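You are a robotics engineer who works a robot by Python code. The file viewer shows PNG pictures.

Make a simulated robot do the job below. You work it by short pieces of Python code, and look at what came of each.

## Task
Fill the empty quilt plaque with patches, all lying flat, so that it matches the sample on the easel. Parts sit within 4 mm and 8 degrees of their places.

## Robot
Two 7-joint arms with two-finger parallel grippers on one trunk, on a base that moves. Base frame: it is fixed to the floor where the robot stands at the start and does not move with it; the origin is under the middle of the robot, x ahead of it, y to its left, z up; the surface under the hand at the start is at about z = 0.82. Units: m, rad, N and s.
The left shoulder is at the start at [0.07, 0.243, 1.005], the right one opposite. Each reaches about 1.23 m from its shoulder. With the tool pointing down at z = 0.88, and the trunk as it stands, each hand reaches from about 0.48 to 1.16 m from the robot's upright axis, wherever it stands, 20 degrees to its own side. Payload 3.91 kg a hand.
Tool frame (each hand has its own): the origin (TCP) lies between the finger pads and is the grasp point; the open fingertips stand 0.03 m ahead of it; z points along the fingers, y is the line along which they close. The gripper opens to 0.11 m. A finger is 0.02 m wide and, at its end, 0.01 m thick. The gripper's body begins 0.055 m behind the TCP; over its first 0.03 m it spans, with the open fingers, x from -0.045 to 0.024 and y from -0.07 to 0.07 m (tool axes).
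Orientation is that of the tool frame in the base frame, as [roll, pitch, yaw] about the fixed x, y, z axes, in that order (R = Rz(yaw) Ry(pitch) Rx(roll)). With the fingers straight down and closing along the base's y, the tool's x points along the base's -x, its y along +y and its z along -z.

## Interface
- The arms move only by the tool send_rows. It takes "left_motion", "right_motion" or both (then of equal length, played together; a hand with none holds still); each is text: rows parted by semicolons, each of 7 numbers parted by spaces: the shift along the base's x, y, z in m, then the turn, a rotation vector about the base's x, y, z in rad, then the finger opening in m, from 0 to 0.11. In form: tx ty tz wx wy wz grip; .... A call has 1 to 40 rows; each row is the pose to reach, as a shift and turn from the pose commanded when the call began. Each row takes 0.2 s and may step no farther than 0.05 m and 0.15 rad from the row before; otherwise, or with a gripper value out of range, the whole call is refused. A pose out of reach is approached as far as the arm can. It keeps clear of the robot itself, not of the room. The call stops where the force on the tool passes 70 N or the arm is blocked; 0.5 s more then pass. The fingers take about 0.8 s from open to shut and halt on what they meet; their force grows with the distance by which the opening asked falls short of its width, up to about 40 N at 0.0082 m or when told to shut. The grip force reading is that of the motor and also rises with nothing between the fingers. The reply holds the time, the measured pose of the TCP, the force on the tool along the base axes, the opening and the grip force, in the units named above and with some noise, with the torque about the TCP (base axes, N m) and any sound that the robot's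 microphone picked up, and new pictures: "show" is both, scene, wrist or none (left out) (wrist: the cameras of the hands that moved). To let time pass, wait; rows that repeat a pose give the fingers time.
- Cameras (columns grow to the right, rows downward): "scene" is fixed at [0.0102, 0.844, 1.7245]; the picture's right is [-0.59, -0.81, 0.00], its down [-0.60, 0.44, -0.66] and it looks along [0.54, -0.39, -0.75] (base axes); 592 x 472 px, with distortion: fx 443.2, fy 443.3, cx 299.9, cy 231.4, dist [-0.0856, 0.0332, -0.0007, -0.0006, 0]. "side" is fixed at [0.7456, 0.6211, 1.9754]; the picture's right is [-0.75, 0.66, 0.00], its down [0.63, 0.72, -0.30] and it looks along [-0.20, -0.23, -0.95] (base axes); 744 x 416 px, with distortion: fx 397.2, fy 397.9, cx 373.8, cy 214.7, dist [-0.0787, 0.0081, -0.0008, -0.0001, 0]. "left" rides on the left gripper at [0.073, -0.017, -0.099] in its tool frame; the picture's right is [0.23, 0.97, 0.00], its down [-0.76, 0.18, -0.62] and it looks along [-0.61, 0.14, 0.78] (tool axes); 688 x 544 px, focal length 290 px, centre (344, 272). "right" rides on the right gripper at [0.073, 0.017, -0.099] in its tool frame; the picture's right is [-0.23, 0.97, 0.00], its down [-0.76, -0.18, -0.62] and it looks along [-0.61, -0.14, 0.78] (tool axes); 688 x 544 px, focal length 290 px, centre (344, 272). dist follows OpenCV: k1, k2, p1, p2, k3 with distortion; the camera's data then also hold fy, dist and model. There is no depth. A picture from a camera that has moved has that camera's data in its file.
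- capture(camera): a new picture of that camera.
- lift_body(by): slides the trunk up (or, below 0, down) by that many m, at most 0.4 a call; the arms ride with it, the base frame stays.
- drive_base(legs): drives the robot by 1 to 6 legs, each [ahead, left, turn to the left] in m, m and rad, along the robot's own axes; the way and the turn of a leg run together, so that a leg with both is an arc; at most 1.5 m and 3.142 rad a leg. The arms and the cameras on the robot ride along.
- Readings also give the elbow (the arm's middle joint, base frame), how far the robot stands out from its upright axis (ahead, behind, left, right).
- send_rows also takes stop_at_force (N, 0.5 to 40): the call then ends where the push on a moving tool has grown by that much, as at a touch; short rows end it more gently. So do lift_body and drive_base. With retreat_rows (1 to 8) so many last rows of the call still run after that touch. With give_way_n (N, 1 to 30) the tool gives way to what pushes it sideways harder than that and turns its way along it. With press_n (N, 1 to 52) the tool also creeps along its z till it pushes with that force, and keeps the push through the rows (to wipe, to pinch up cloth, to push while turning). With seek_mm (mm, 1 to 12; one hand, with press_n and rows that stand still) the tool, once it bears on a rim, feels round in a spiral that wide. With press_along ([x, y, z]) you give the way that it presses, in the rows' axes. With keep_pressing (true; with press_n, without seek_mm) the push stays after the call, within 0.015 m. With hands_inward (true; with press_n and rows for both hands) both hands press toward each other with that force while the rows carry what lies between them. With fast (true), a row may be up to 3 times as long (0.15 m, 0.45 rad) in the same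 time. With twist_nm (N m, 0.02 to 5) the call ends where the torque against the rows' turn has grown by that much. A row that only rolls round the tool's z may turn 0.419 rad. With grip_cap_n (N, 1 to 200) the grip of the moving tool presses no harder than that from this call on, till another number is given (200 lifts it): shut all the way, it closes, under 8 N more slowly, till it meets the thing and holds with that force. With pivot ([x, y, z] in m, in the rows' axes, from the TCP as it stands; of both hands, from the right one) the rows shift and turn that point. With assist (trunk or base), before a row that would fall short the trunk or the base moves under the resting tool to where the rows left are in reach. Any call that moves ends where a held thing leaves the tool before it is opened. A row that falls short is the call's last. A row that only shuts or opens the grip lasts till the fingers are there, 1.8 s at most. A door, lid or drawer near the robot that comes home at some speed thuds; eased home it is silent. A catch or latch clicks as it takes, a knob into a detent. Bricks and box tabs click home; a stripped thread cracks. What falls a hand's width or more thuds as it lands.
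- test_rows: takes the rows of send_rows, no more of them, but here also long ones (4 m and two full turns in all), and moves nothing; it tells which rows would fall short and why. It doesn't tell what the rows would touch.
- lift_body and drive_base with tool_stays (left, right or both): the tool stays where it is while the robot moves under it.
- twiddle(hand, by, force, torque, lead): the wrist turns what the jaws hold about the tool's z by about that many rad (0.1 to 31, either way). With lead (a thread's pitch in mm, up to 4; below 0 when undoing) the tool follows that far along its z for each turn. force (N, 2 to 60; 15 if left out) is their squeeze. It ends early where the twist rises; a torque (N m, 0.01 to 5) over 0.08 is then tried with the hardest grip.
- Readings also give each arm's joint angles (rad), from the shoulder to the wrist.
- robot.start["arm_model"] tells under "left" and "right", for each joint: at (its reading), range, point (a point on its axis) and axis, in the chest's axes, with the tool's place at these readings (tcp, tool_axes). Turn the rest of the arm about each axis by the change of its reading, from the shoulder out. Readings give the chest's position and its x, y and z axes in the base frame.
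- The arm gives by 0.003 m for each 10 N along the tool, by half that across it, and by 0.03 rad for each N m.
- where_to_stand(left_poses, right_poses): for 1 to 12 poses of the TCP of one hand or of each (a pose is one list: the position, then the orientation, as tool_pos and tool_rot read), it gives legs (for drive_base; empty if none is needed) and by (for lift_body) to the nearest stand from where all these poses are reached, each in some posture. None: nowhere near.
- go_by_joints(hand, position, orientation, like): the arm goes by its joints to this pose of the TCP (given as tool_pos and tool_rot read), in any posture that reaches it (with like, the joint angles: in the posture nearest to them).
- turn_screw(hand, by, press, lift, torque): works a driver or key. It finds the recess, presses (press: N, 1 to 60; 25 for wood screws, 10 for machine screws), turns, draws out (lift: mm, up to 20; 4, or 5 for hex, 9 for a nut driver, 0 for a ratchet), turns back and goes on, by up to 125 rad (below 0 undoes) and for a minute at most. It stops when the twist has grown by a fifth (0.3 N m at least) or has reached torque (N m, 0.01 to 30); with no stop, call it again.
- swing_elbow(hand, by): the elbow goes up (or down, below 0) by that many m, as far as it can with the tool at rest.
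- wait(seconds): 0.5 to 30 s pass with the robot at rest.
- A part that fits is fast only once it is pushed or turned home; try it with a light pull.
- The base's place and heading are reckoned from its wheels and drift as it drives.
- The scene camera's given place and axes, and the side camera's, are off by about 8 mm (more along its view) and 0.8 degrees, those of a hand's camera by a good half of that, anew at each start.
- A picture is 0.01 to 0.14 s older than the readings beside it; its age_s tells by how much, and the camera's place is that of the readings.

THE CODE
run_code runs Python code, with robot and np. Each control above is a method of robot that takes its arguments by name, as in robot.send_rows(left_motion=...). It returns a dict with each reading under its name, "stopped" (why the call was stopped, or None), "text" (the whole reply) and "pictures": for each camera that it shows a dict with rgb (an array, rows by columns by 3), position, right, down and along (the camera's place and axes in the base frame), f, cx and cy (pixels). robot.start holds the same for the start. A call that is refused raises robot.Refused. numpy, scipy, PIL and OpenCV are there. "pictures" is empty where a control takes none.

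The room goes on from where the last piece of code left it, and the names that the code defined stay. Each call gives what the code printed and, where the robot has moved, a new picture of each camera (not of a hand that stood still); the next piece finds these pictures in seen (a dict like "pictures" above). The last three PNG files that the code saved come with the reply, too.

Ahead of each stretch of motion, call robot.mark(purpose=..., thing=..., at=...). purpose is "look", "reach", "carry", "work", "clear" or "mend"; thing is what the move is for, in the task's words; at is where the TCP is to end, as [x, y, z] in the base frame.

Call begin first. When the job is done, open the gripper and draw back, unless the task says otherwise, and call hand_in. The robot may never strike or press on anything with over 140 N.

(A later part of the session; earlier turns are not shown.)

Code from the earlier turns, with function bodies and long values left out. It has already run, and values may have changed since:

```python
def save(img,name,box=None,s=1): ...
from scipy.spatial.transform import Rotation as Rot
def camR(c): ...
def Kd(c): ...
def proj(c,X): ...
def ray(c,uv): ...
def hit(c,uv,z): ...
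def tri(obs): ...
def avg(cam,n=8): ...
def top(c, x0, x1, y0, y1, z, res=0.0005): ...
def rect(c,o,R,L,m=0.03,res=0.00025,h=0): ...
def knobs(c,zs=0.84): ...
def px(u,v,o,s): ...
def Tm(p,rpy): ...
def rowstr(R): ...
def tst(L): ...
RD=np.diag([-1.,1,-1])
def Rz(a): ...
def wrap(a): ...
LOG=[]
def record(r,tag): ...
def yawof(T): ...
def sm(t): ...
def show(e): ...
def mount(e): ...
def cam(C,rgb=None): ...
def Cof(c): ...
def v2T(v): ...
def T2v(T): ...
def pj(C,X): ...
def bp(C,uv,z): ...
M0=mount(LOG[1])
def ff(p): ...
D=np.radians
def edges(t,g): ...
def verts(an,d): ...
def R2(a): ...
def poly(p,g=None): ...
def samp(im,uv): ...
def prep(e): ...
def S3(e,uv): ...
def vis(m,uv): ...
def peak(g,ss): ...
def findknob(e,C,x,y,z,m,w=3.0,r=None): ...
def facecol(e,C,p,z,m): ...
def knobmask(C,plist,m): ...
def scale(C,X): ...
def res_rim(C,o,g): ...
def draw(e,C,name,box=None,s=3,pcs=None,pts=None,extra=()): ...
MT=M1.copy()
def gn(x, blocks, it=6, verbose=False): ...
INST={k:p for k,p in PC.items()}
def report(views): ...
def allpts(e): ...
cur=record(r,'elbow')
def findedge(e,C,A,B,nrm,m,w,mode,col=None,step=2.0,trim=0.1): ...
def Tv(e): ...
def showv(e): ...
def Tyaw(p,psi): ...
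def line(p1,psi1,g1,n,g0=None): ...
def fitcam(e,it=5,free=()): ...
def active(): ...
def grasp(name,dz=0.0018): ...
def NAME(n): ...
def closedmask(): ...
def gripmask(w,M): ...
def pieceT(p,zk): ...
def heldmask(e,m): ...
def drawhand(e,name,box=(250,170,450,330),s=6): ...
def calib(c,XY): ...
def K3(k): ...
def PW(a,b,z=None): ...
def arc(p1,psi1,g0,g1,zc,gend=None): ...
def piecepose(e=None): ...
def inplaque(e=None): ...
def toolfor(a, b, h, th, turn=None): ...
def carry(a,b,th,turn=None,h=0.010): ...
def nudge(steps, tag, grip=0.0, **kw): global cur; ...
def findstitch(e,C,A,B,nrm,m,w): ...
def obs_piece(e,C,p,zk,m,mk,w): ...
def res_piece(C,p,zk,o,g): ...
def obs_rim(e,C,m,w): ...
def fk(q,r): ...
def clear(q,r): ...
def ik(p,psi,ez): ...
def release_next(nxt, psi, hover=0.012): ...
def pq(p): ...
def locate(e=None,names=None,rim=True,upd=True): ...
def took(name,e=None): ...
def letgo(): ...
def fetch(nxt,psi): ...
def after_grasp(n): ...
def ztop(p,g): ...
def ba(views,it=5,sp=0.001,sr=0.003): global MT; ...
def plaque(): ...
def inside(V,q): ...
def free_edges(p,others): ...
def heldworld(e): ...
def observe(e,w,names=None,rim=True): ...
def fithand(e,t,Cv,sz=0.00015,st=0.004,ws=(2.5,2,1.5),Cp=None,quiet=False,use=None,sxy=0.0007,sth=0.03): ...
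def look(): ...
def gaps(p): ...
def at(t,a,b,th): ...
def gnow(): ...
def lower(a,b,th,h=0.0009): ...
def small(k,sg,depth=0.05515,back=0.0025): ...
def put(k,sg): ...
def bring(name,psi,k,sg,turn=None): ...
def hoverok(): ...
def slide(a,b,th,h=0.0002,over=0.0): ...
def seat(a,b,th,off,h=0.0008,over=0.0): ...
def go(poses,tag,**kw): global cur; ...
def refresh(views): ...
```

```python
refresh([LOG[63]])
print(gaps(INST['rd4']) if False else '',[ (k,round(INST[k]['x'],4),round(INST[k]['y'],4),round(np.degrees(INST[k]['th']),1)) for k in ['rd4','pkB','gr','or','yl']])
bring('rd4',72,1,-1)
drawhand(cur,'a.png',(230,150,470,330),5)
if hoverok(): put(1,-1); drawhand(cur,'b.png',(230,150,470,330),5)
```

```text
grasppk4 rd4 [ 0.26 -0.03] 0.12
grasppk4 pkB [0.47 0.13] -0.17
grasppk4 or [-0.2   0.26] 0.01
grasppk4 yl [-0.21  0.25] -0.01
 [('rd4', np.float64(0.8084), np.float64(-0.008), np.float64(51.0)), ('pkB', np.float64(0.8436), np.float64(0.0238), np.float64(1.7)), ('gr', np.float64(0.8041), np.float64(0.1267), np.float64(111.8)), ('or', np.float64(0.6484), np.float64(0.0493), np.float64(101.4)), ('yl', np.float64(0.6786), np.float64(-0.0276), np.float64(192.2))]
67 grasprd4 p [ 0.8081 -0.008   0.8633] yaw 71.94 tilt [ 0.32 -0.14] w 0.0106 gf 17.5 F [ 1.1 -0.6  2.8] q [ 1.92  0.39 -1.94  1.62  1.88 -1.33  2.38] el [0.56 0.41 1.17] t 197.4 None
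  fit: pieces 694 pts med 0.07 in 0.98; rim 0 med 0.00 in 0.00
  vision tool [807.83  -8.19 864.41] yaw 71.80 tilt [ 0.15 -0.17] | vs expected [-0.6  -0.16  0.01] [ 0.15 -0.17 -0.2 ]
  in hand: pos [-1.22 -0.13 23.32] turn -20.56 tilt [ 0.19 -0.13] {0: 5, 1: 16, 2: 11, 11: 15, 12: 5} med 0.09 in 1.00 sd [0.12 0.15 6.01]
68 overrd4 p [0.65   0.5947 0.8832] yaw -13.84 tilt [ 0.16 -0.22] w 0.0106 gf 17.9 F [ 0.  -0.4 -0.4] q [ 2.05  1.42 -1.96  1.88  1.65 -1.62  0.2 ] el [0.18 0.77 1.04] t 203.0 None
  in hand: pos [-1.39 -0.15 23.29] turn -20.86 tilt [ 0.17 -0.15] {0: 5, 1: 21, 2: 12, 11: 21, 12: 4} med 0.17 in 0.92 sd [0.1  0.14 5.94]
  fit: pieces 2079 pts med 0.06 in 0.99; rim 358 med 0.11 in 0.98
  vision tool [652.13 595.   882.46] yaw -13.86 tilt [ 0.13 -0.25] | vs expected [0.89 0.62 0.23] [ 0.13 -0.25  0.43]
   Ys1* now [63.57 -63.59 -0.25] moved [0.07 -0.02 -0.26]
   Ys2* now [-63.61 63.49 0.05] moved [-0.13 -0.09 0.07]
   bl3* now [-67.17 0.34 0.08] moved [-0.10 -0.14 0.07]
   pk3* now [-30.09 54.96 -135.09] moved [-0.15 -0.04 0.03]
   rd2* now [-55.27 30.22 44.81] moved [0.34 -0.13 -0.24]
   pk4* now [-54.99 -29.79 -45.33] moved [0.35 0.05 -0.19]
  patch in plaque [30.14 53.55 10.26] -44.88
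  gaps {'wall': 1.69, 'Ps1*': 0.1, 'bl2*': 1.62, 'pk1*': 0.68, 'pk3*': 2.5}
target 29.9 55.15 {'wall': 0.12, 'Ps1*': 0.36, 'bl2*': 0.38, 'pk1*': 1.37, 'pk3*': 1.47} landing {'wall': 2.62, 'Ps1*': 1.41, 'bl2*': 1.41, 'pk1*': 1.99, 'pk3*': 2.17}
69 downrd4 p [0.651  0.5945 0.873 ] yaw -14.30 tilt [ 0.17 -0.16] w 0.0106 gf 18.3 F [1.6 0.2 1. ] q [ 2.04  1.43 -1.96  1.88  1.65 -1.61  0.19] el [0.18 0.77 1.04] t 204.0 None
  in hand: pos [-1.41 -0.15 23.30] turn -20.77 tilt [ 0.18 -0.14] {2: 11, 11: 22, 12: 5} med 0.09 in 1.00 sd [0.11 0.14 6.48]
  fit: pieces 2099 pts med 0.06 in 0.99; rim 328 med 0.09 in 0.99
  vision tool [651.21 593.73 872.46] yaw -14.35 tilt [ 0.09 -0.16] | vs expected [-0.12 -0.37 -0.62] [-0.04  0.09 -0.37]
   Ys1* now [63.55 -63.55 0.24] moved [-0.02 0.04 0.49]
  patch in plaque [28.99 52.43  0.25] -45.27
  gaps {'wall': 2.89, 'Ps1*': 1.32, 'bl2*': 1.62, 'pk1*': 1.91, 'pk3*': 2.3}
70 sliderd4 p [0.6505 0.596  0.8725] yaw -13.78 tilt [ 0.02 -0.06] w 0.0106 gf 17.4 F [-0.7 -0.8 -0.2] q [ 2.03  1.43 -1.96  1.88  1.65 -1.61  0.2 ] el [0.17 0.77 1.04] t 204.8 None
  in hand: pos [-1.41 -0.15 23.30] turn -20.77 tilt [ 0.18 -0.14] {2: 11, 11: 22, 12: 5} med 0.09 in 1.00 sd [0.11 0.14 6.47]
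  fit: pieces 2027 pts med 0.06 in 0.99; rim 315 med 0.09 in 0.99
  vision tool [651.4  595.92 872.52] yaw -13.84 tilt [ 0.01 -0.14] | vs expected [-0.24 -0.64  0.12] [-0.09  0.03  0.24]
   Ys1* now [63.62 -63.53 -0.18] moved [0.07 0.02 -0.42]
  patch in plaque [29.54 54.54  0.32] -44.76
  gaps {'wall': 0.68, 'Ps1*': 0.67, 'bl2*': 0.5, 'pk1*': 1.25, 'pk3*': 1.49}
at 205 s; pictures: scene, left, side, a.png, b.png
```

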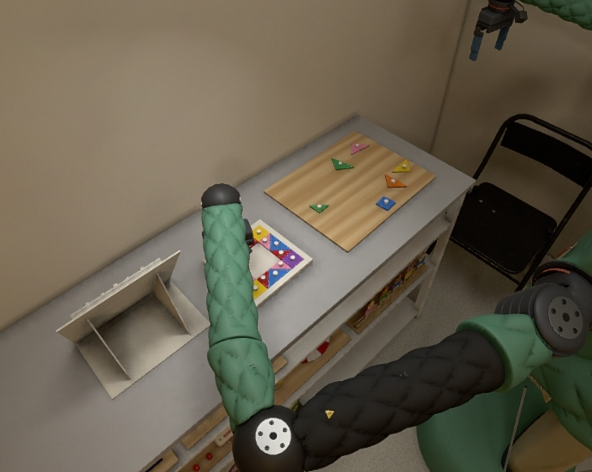

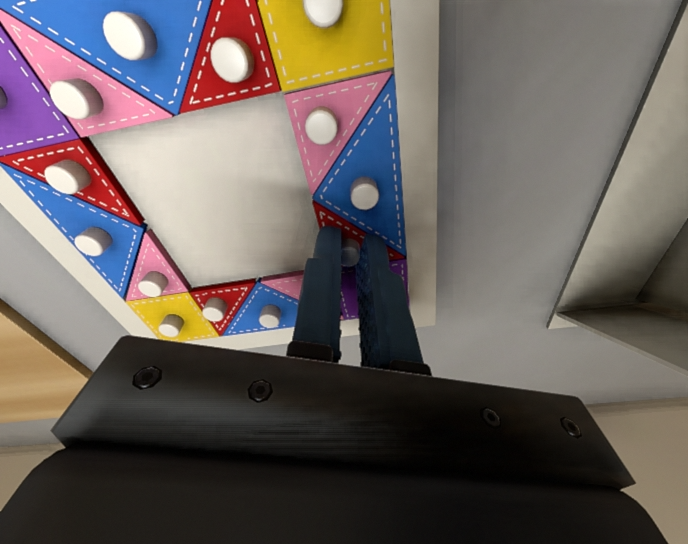

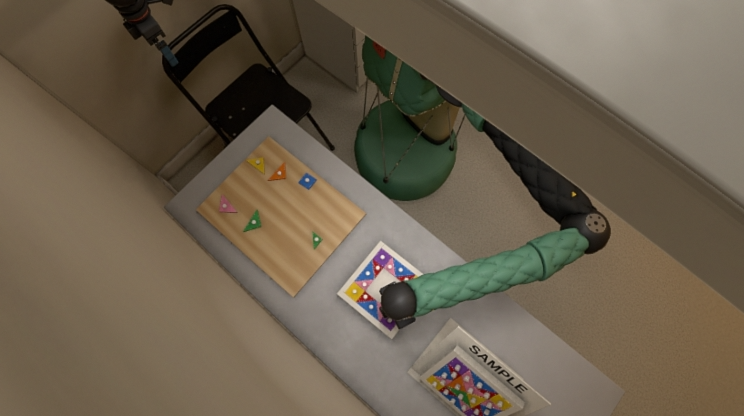

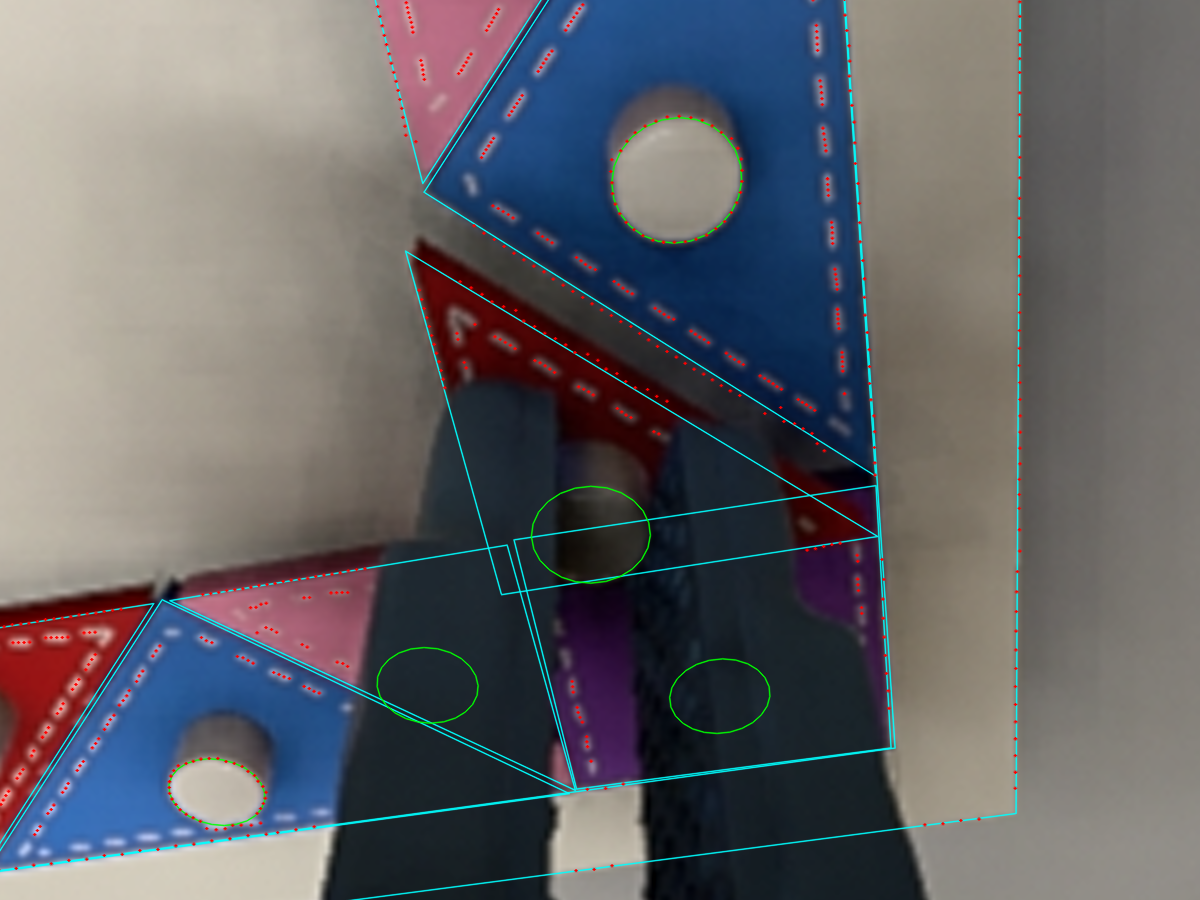

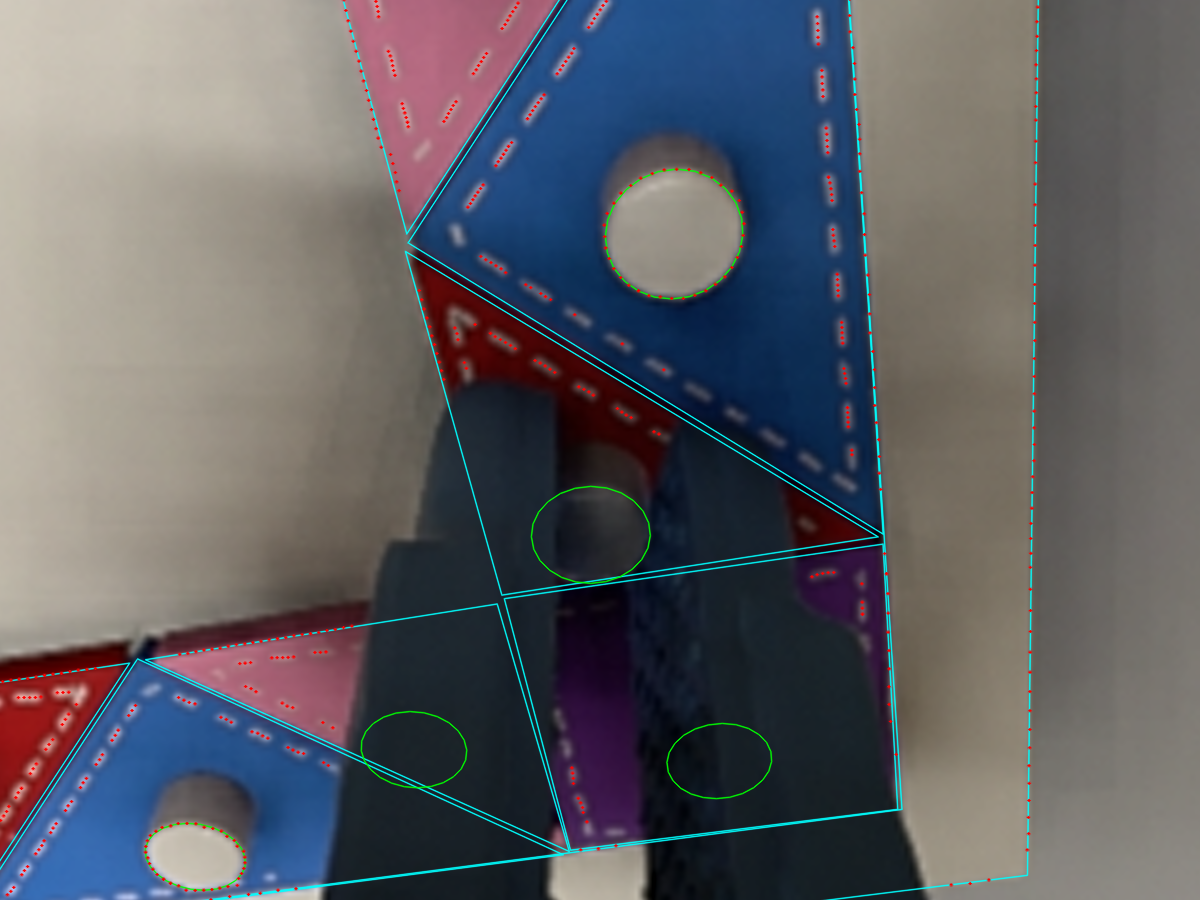

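```python
def mingap(t,a,b,th):
    g=gaps(at(t,a,b,th)); return min(g.values())
def bestland(a,b,th,rad=0.003):
    best=(-9,a,b)
    for st,n in((0.0006,5),(0.00015,4)):
        a0,b0=best[1:]
        for i in range(-n,n+1):
            for j in range(-n,n+1):
                x,y=a0+i*st,b0+j*st; s_=mingap('B',x,y,th)-30*np.hypot(x-a,y-b)
                if s_>best[0]: best=(s_,x,y)
    return np.array(best[1:])
def pushto(a,b,th,d,gap=0.0):
    # slide from (a,b) along d till the first gap closes
    p=np.array([a,b]); d=np.array(d,float)/np.linalg.norm(d)
    for i in range(100):
        if mingap('B',*(p+d*0.00005),th)<gap: break
        p=p+d*0.00005
    return p
fetch('gr',D(45))
carry(-0.0238,0.0005,0.0,D(-101)); gnow(); plaque()
drawhand(cur,'a.png',(170,60,560,350),4)
```

```text
71 graspgr p [0.8046 0.127  0.8638] yaw 44.72 tilt [0.19 0.1 ] w 0.0108 gf 18.5 F [-0.7 -0.4  0. ] q [ 1.92  0.62 -1.95  1.72  1.82 -1.37  1.8 ] el [0.51 0.53 1.15] t 211.4 None
  fit: pieces 397 pts med 0.08 in 0.99; rim 60 med 0.20 in 0.82
  vision tool [803.88 127.81 864.43] yaw 44.71 tilt [ 0.21 -0.1 ] | vs expected [-0.24  1.08  0.03] [ 0.21 -0.1  -0.29]
  in hand: pos [-1.42 -0.06 23.27] turn 67.22 tilt [0.09 0.1 ] {0: 25, 1: 32, 2: 8, 10: 25, 11: 39, 12: 6} med 0.05 in 1.00 sd [0.06 0.1  2.24]
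72 overgr p [0.6105 0.5329 0.8831] yaw -56.64 tilt [0.08 0.5 ] w 0.0108 gf 18.5 F [ 0.6  0.6 -0.4] q [ 2.01  1.44 -1.89  2.03  1.67 -1.65 -0.4 ] el [0.16 0.77 1.04] t 216.7 None
  in hand: pos [-1.45 -0.10 23.21] turn 67.16 tilt [0.01 0.13] {0: 25, 1: 32, 2: 8, 10: 25, 11: 39, 12: 6} med 0.07 in 0.97 sd [0.06 0.1  2.21]
  fit: pieces 1911 pts med 0.07 in 0.98; rim 533 med 0.07 in 1.00
  vision tool [610.32 532.85 882.59] yaw -56.63 tilt [0.02 0.46] | vs expected [ 1.23 -1.21  0.41] [0.02 0.46 0.43]
   Ps1* now [63.33 63.26 -0.49] moved [0.16 0.00 0.00]
   Ys2* now [-63.49 63.58 0.02] moved [0.14 0.08 -0.05]
   bl3* now [-67.06 0.44 0.05] moved [0.12 0.10 -0.05]
   pk1* now [55.06 29.85 135.24] moved [0.09 -0.04 -0.30]
   rd2* now [-55.15 30.32 44.84] moved [0.13 0.10 0.01]
   rd4* now [30.07 54.59 -44.90] moved [0.52 0.05 -0.14]
  patch in plaque [-23.    -0.92  10.46] 0.37
  gaps {'wall': 41.89, 'Ys2*': 2.46, 'Ps2*': 2.88, 'bl3*': 2.62, 'rd1*': 0.35, 'pk3*': 2.66, 'rd2*': 2.67, 'pk4*': 2.54}
Ys1* [63.62 -63.53 -0.18]  Ps1* [63.33 63.26 -0.49]  Ys2* [-63.49 63.58 0.02]  Ps2* [-63.51 -63.54 -0.00]  bl4* [67.20 -0.14 179.99]  bl3* [-67.06 0.44 0.05]  bl1* [-0.19 -67.05 89.92]  bl2* [-0.05 67.13 -90.10]  pk1* [55.06 29.85 135.24]  rd1* [-30.65 -54.81 135.01]  rd3* [55.37 -30.41 -134.92]  pk2* [30.49 -54.60 45.54]  pk3* [-29.98 55.05 -135.09]  rd2* [-55.15 30.32 44.84]  pk4* [-54.94 -29.70 -45.44]  rd4* [30.07 54.59 -44.90]
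at 217 s; pictures: scene, left, side, a.png
```

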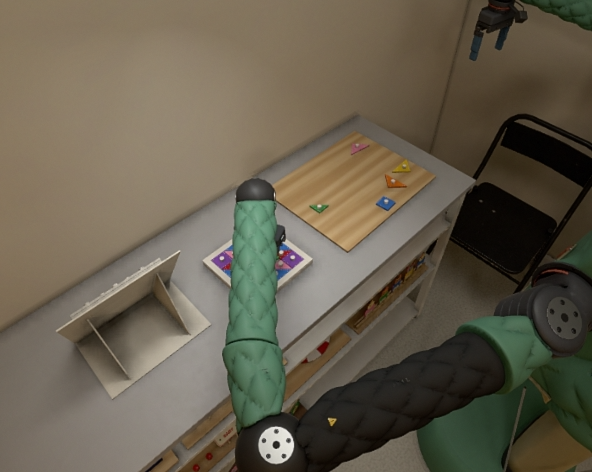

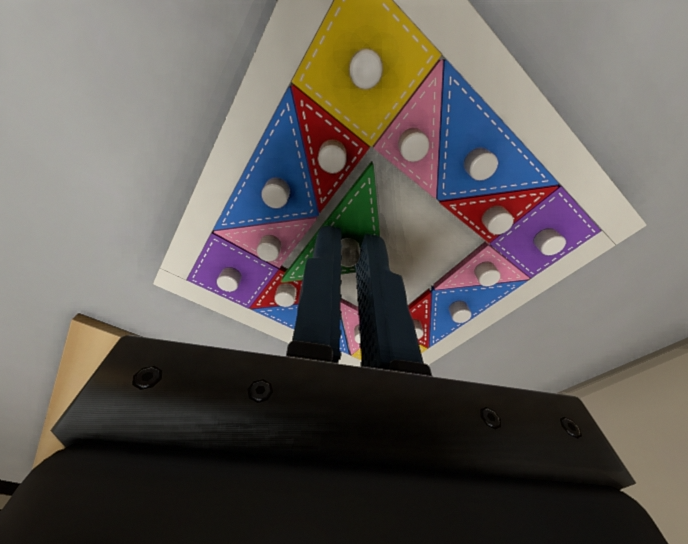

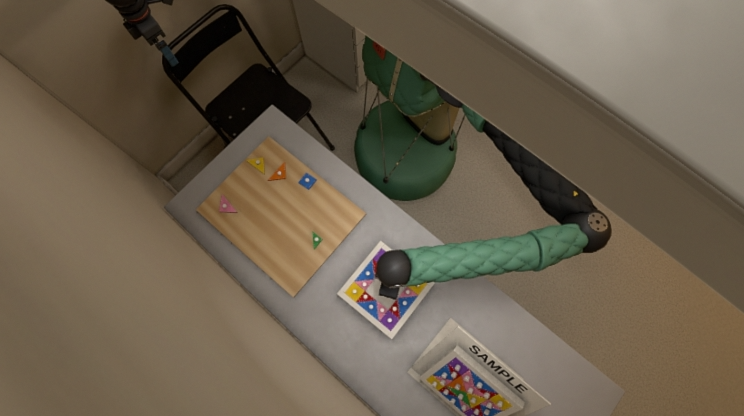

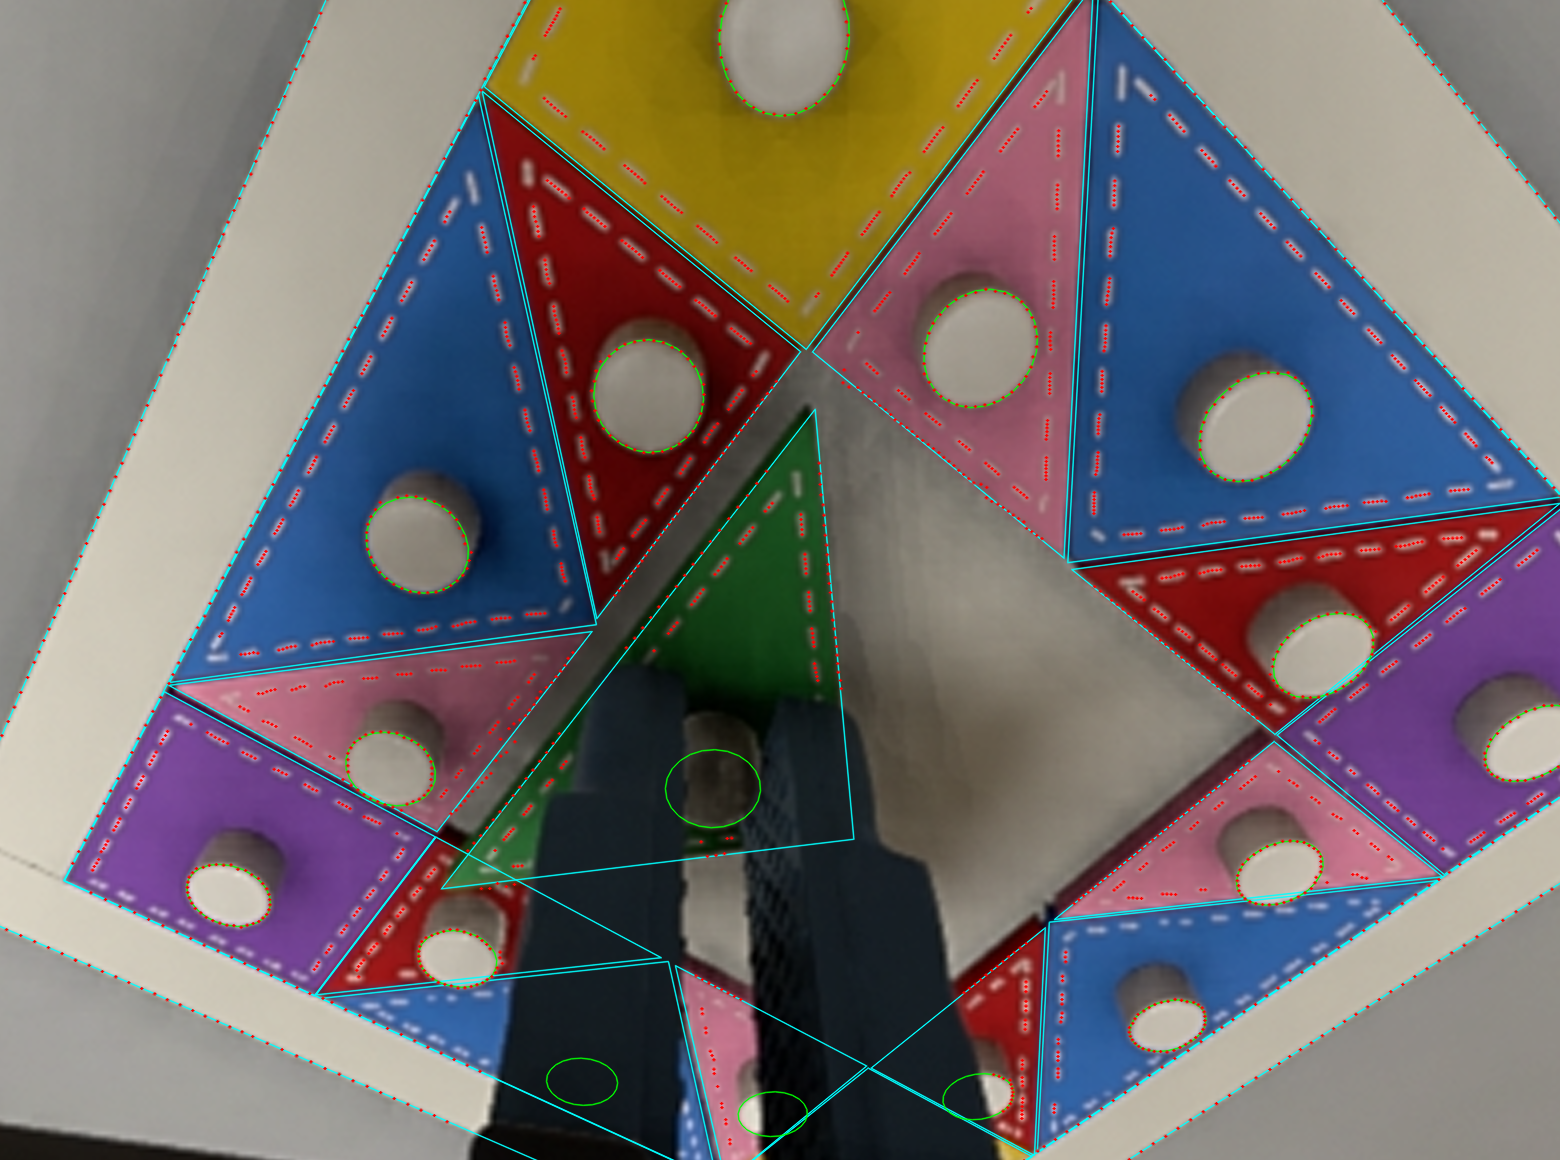

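```python
pf=pushto(-0.0238,0.0,0.0,(-1,0),-0.0); print(pf*1e3,gaps(at('B',*pf,0.0)))
seat(pf[0]-0.0002,0.0,0.0,(0.002,0.0))
drawhand(cur,'a.png',(230,130,470,330),5)
```

```text
[-25.5   0. ] {'wall': 41.68, 'Ys2*': 1.43, 'Ps2*': 1.38, 'bl3*': 0.13, 'rd1*': 1.38, 'pk3*': 1.63, 'rd2*': 0.44, 'pk4*': 0.04}
73 downgr p [0.609  0.533  0.8727] yaw -57.10 tilt [0.47 0.12] w 0.0108 gf 17.7 F [ 0.3 -0.2 -0.7] q [ 2.05  1.45 -1.96  2.04  1.65 -1.63 -0.41] el [0.17 0.78 1.04] t 217.8 None
  in hand: pos [-1.47 -0.09 23.22] turn 67.17 tilt [0.02 0.12] {0: 25, 2: 9, 10: 25, 11: 39, 12: 6} med 0.05 in 1.00 sd [0.06 0.1  2.35]
  fit: pieces 1912 pts med 0.07 in 0.98; rim 541 med 0.08 in 1.00
  vision tool [608.87 533.3  872.68] yaw -57.13 tilt [0.37 0.22] | vs expected [-1.03  0.09 -0.39] [ 0.35 -0.24 -0.12]
   pk1* now [55.06 29.83 135.57] moved [0.01 -0.02 0.33]
  patch in plaque [-24.22  -0.12   0.54] -0.11
  gaps {'wall': 42.83, 'Ys2*': 1.51, 'Ps2*': 1.3, 'bl3*': 1.42, 'rd1*': 1.29, 'pk3*': 1.71, 'rd2*': 1.81, 'pk4*': 1.3}
74 slidegr p [0.6085 0.5329 0.872 ] yaw -57.10 tilt [0.51 0.16] w 0.0108 gf 18.1 F [0.4 0.6 1. ] q [ 2.05  1.45 -1.96  2.04  1.65 -1.63 -0.41] el [0.17 0.77 1.04] t 218.4 None
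  in hand: pos [-1.47 -0.09 23.22] turn 67.17 tilt [0.02 0.12] {0: 25, 2: 9, 10: 25, 11: 39, 12: 6} med 0.06 in 1.00 sd [0.06 0.1  2.35]
  fit: pieces 1893 pts med 0.08 in 0.99; rim 541 med 0.09 in 1.00
  vision tool [608.2 533.2 872.8] yaw -57.13 tilt [0.38 0.23] | vs expected [0.81 0.05 0.46] [ 0.01  0.   -0.11]
  patch in plaque [-24.89  -0.08   0.67] -0.12
  gaps {'wall': 42.2, 'Ys2*': 1.47, 'Ps2*': 1.34, 'bl3*': 0.75, 'rd1*': 1.33, 'pk3*': 1.67, 'rd2*': 1.13, 'pk4*': 0.58}
at 218 s; pictures: scene, left, side, a.png
```

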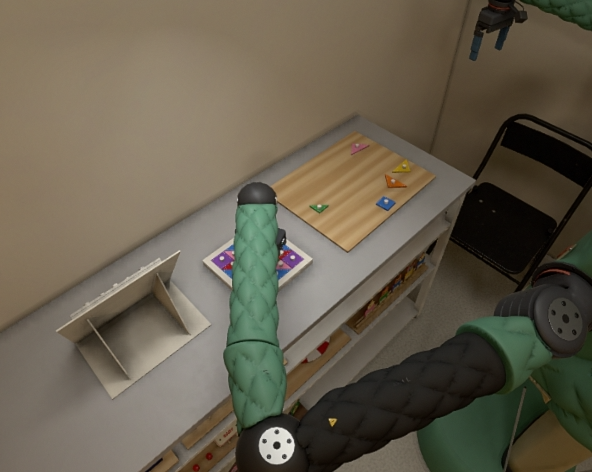

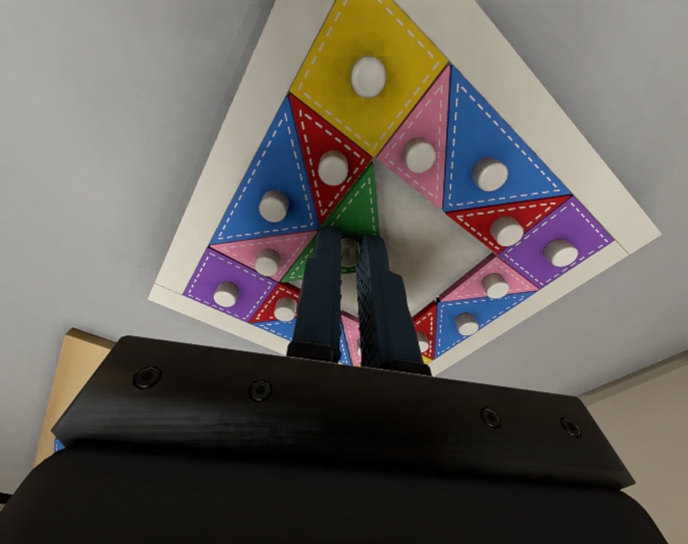

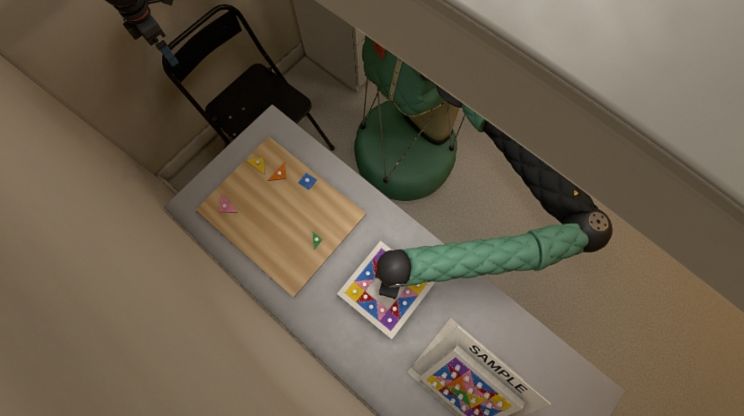

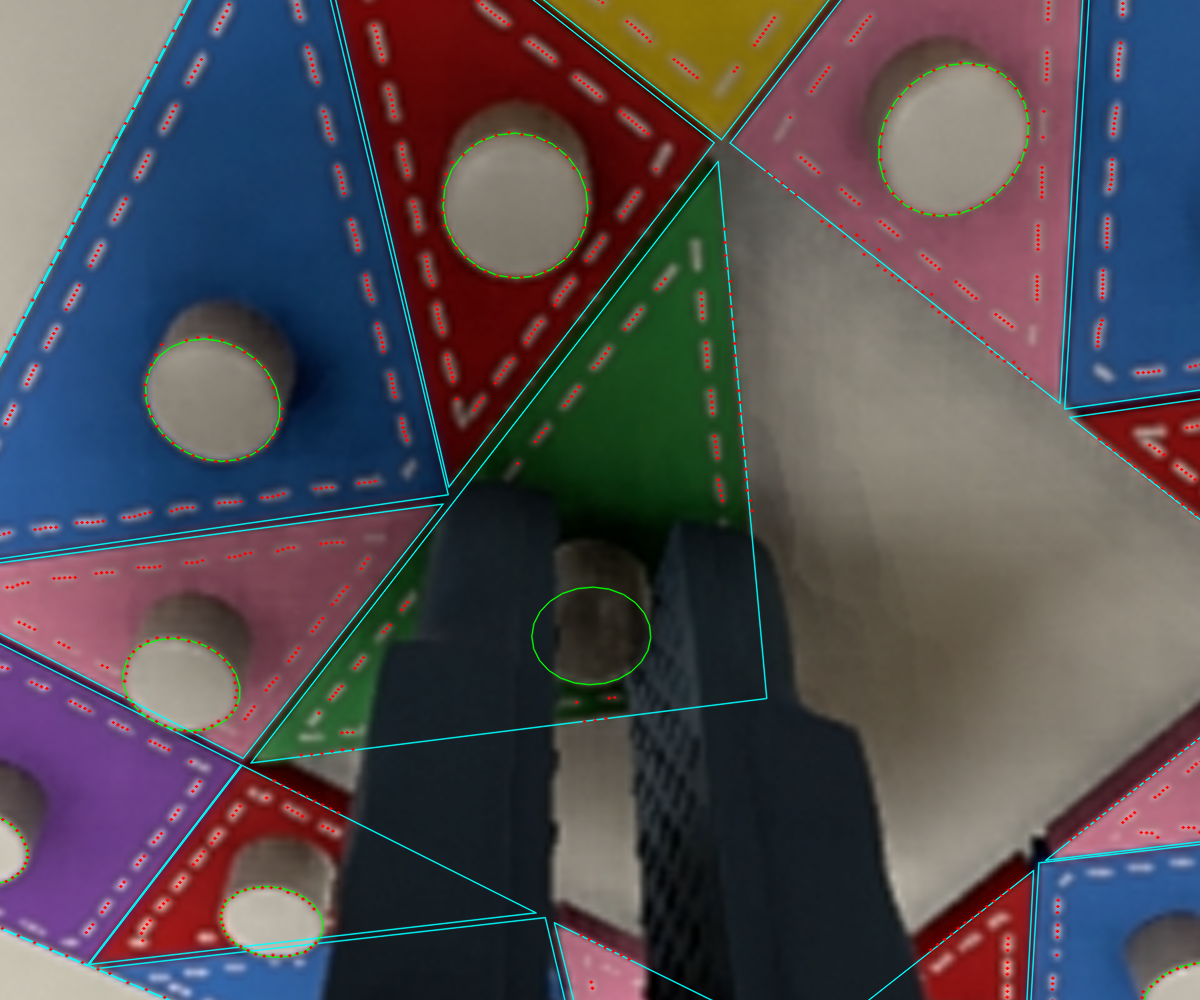

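```python
q=nudge([(-0.0255,-0.00005,0.0004,0.0)],'snug'); g=gnow()
if q[0]<-0.0252 and np.abs(cur['F']).max()<5:
    fetch('or',D(-90))
    carry(0.0,0.0246,-np.pi/2,D(179)); gnow(); plaque()
    drawhand(cur,'a.png',(170,60,560,350),4)
```

```text
75 snug p [0.6068 0.5338 0.8718] yaw -57.10 tilt [0.47 0.12] w 0.0108 gf 17.8 F [ 0.4 -0.9  0. ] q [ 2.05  1.45 -1.96  2.05  1.65 -1.63 -0.41] el [0.16 0.77 1.04] t 218.8 None
  in hand: pos [-1.47 -0.09 23.22] turn 67.16 tilt [0.02 0.12] {0: 25, 2: 9, 10: 25, 11: 39, 12: 6} med 0.06 in 1.00 sd [0.06 0.1  2.36]
  fit: pieces 1869 pts med 0.07 in 0.99; rim 541 med 0.08 in 1.00
  vision tool [607.3  533.04 872.25] yaw -57.13 tilt [0.38 0.19] | vs expected [-0.3  -0.09 -0.29] [-0.   -0.04 -0.11]
   pk4* now [-55.07 -29.71 -45.15] moved [-0.12 -0.01 0.42]
  patch in plaque [-25.8   -0.09   0.11] -0.12
  gaps {'wall': 41.29, 'Ys2*': 1.48, 'Ps2*': 1.33, 'bl3*': -0.09, 'rd1*': 1.31, 'pk3*': 1.8, 'rd2*': 0.24, 'pk4*': 0.01}
76 graspor p [0.6492 0.0508 0.8637] yaw -89.82 tilt [0.06 0.03] w 0.0111 gf 12.6 F [1.2 0.4 1.6] q [ 1.89  0.62 -1.83  2.05  1.76 -1.39 -0.19] el [0.51 0.52 1.14] t 225.7 None
  fit: pieces 404 pts med 0.05 in 0.99; rim 0 med 0.00 in 0.00
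  vision tool [648.76  50.49 864.04] yaw -89.82 tilt [ 0.03 -0.02] | vs expected [ 0.32  1.24 -0.35] [ 0.03 -0.02  0.18]
  in hand: pos [0.43 -0.21 23.00] turn -169.33 tilt [-0.03 -0.03] {0: 38, 1: 8, 2: 40, 10: 31, 11: 12, 12: 28} med 0.05 in 1.00 sd [0.09 0.06 2.44]
77 overor p [0.6277 0.5604 0.8812] yaw 89.01 tilt [ 0.06 -0.03] w 0.0111 gf 13.5 F [0.3 0.2 0.6] q [ 2.13  1.43 -2.04  1.97  1.66 -1.62  2.07] el [0.17 0.77 1.05] t 233.6 None
  in hand: pos [0.49 -0.16 23.01] turn -169.33 tilt [-0.02 -0.08] {0: 36, 1: 11, 2: 40, 10: 30, 11: 15, 12: 32} med 0.07 in 0.92 sd [0.09 0.06 2.36]
  fit: pieces 2351 pts med 0.06 in 0.99; rim 451 med 0.05 in 1.00
  vision tool [628.19 560.34 882.26] yaw 89.04 tilt [ 0.11 -0.  ] | vs expected [-0.59 -0.86  0.35] [ 0.11 -0.   -0.44]
   rd3* now [55.31 -30.49 -135.13] moved [-0.08 -0.02 -0.30]
   rd4* now [30.10 54.70 -45.20] moved [0.04 0.10 -0.29]
  patch in plaque [-0.79 23.86 10.34] -90.44
  gaps {'wall': 42.26, 'Ps1*': 1.97, 'Ys2*': 1.39, 'bl2*': 1.83, 'pk1*': 2.24, 'pk3*': 1.7, 'rd2*': 1.04, 'rd4*': 1.78, 'gr*': 0.13}
Ys1* [63.53 -63.64 -0.10]  Ps1* [63.38 63.21 -0.50]  Ys2* [-63.45 63.54 -0.22]  Ps2* [-63.51 -63.57 -0.03]  bl4* [67.19 -0.23 179.96]  bl3* [-67.17 0.40 -0.03]  bl1* [-0.24 -67.14 89.85]  bl2* [-0.06 67.12 -90.12]  pk1* [55.08 29.79 135.31]  rd1* [-30.65 -54.83 134.93]  rd3* [55.31 -30.49 -135.13]  pk2* [30.45 -54.69 45.43]  pk3* [-29.98 55.04 -135.09]  rd2* [-55.17 30.23 44.79]  pk4* [-55.13 -29.75 -45.20]  rd4* [30.10 54.70 -45.20]  gr* [-25.75 0.03 -0.22]
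at 234 s; pictures: scene, left, side, a.png
```

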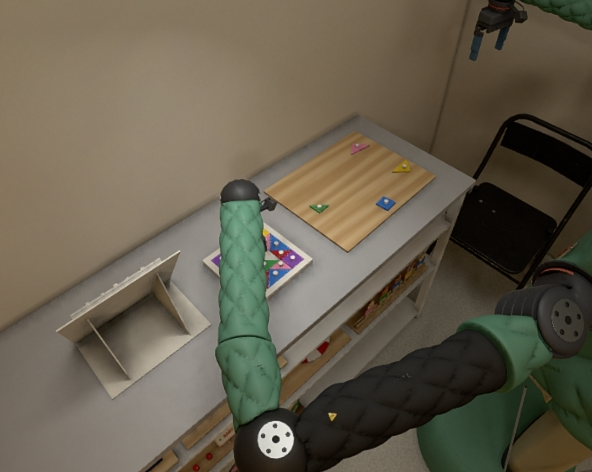

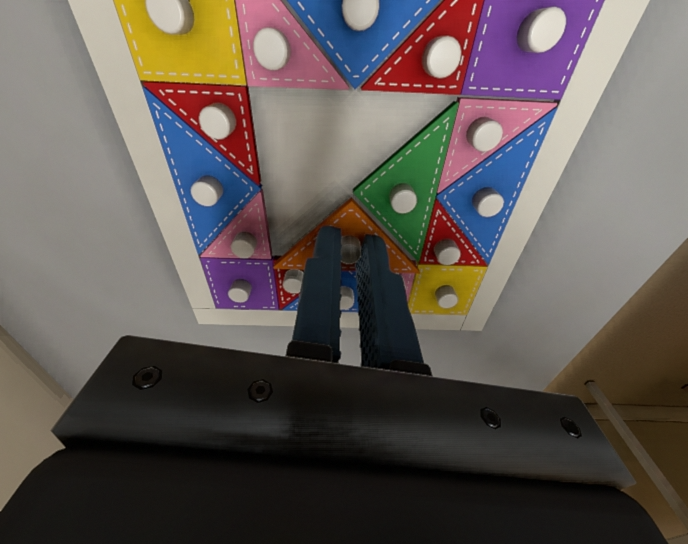

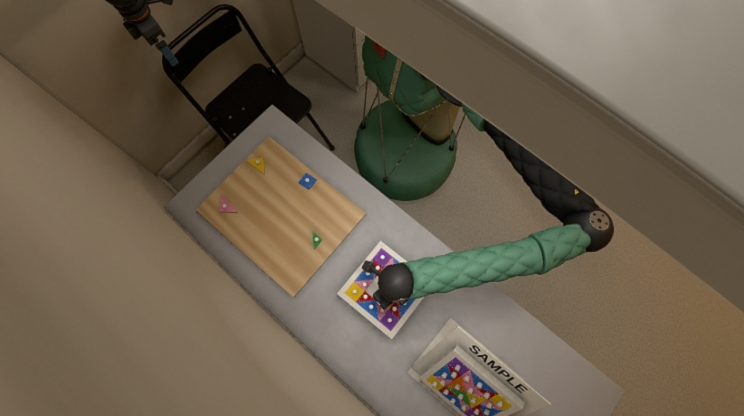

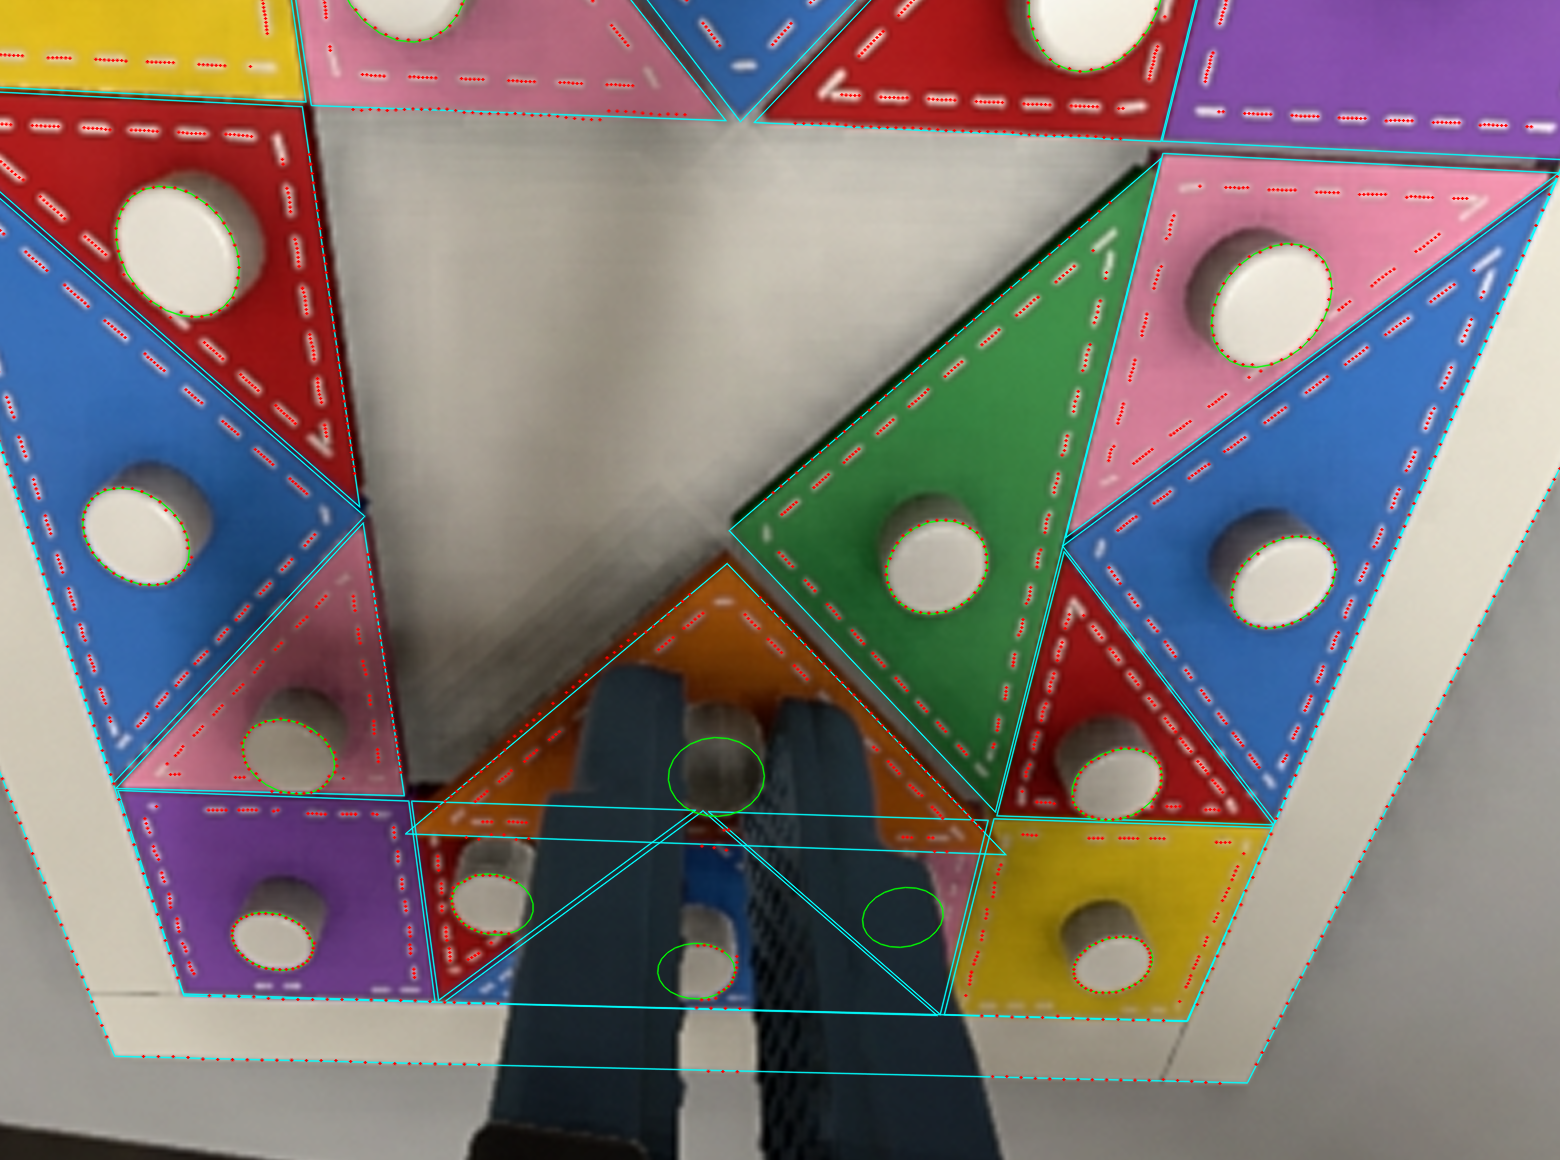

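```python
th=-np.pi/2
pl=bestland(0.0,0.0245,th); print('land',pl*1e3,gaps(at('B',*pl,th)))
pf=pushto(-0.0011,0.0248,th,(0,1),0.0); print('final',pf*1e3,gaps(at('B',*pf,th)))
pf=pf+[0,0.0003]
seat(pf[0],pf[1],th,pl-pf)
drawhand(cur,'a.png',(230,130,470,330),5)
```

```text
land [ 0.3  24.35] {'wall': 42.62, 'Ps1*': 1.15, 'Ys2*': 1.68, 'bl2*': 1.34, 'pk1*': 1.28, 'pk3*': 1.46, 'rd2*': 1.99, 'rd4*': 1.13, 'gr*': 1.16}
final [-1.1  25.45] {'wall': 41.73, 'Ps1*': 2.14, 'Ys2*': 0.27, 'bl2*': 0.24, 'pk1*': 2.67, 'pk3*': 0.36, 'rd2*': 0.72, 'rd4*': 0.04, 'gr*': 0.94}
78 downor p [0.6289 0.5617 0.873 ] yaw 89.64 tilt [0.   0.03] w 0.0111 gf 13.5 F [-0.2 -0.9 -0.2] q [ 2.12  1.44 -2.04  1.97  1.66 -1.6   2.08] el [0.17 0.77 1.05] t 234.6 None
  in hand: pos [0.46 -0.15 23.02] turn -169.35 tilt [-0.   -0.09] {0: 38, 10: 31, 11: 15, 12: 32} med 0.04 in 1.00 sd [0.09 0.06 2.46]
  fit: pieces 2405 pts med 0.06 in 0.99; rim 465 med 0.05 in 1.00
  vision tool [629.01 560.74 873.13] yaw 89.55 tilt [0.05 0.08] | vs expected [0.05 0.02 0.29] [-0.06  0.08  0.06]
  patch in plaque [ 0.06 24.11  1.2 ] -89.96
  gaps {'wall': 42.87, 'Ps1*': 1.38, 'Ys2*': 1.57, 'bl2*': 1.58, 'pk1*': 1.53, 'pk3*': 1.7, 'rd2*': 1.73, 'rd4*': 1.26, 'gr*': 0.76}
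79 slideor p [0.6273 0.5623 0.8725] yaw 89.64 tilt [0.   0.03] w 0.0111 gf 13.3 F [-0.1 -0.6 -0.7] q [ 2.12  1.44 -2.04  1.97  1.66 -1.6   2.08] el [0.17 0.77 1.05] t 235.4 None
  in hand: pos [0.46 -0.16 23.02] turn -169.35 tilt [-0.01 -0.09] {0: 37, 10: 31, 11: 15, 12: 32} med 0.04 in 1.00 sd [0.09 0.06 2.46]
  fit: pieces 2355 pts med 0.06 in 0.99; rim 465 med 0.05 in 1.00
  vision tool [627.4  562.43 872.18] yaw 89.54 tilt [0.03 0.06] | vs expected [-0.18  0.29  0.05] [-0.02 -0.02  0.04]
   rd4* now [30.01 55.23 -45.03] moved [-0.13 0.66 -0.06]
  patch in plaque [-1.21 26.05  0.25] -89.96
  gaps {'wall': 41.1, 'Ps1*': 2.2, 'Ys2*': 0.06, 'bl2*': -0.36, 'pk1*': 3.09, 'pk3*': -0.24, 'rd2*': 1.03, 'rd4*': -0.03, 'gr*': 1.25}
at 235 s; pictures: scene, left, side, a.png
```

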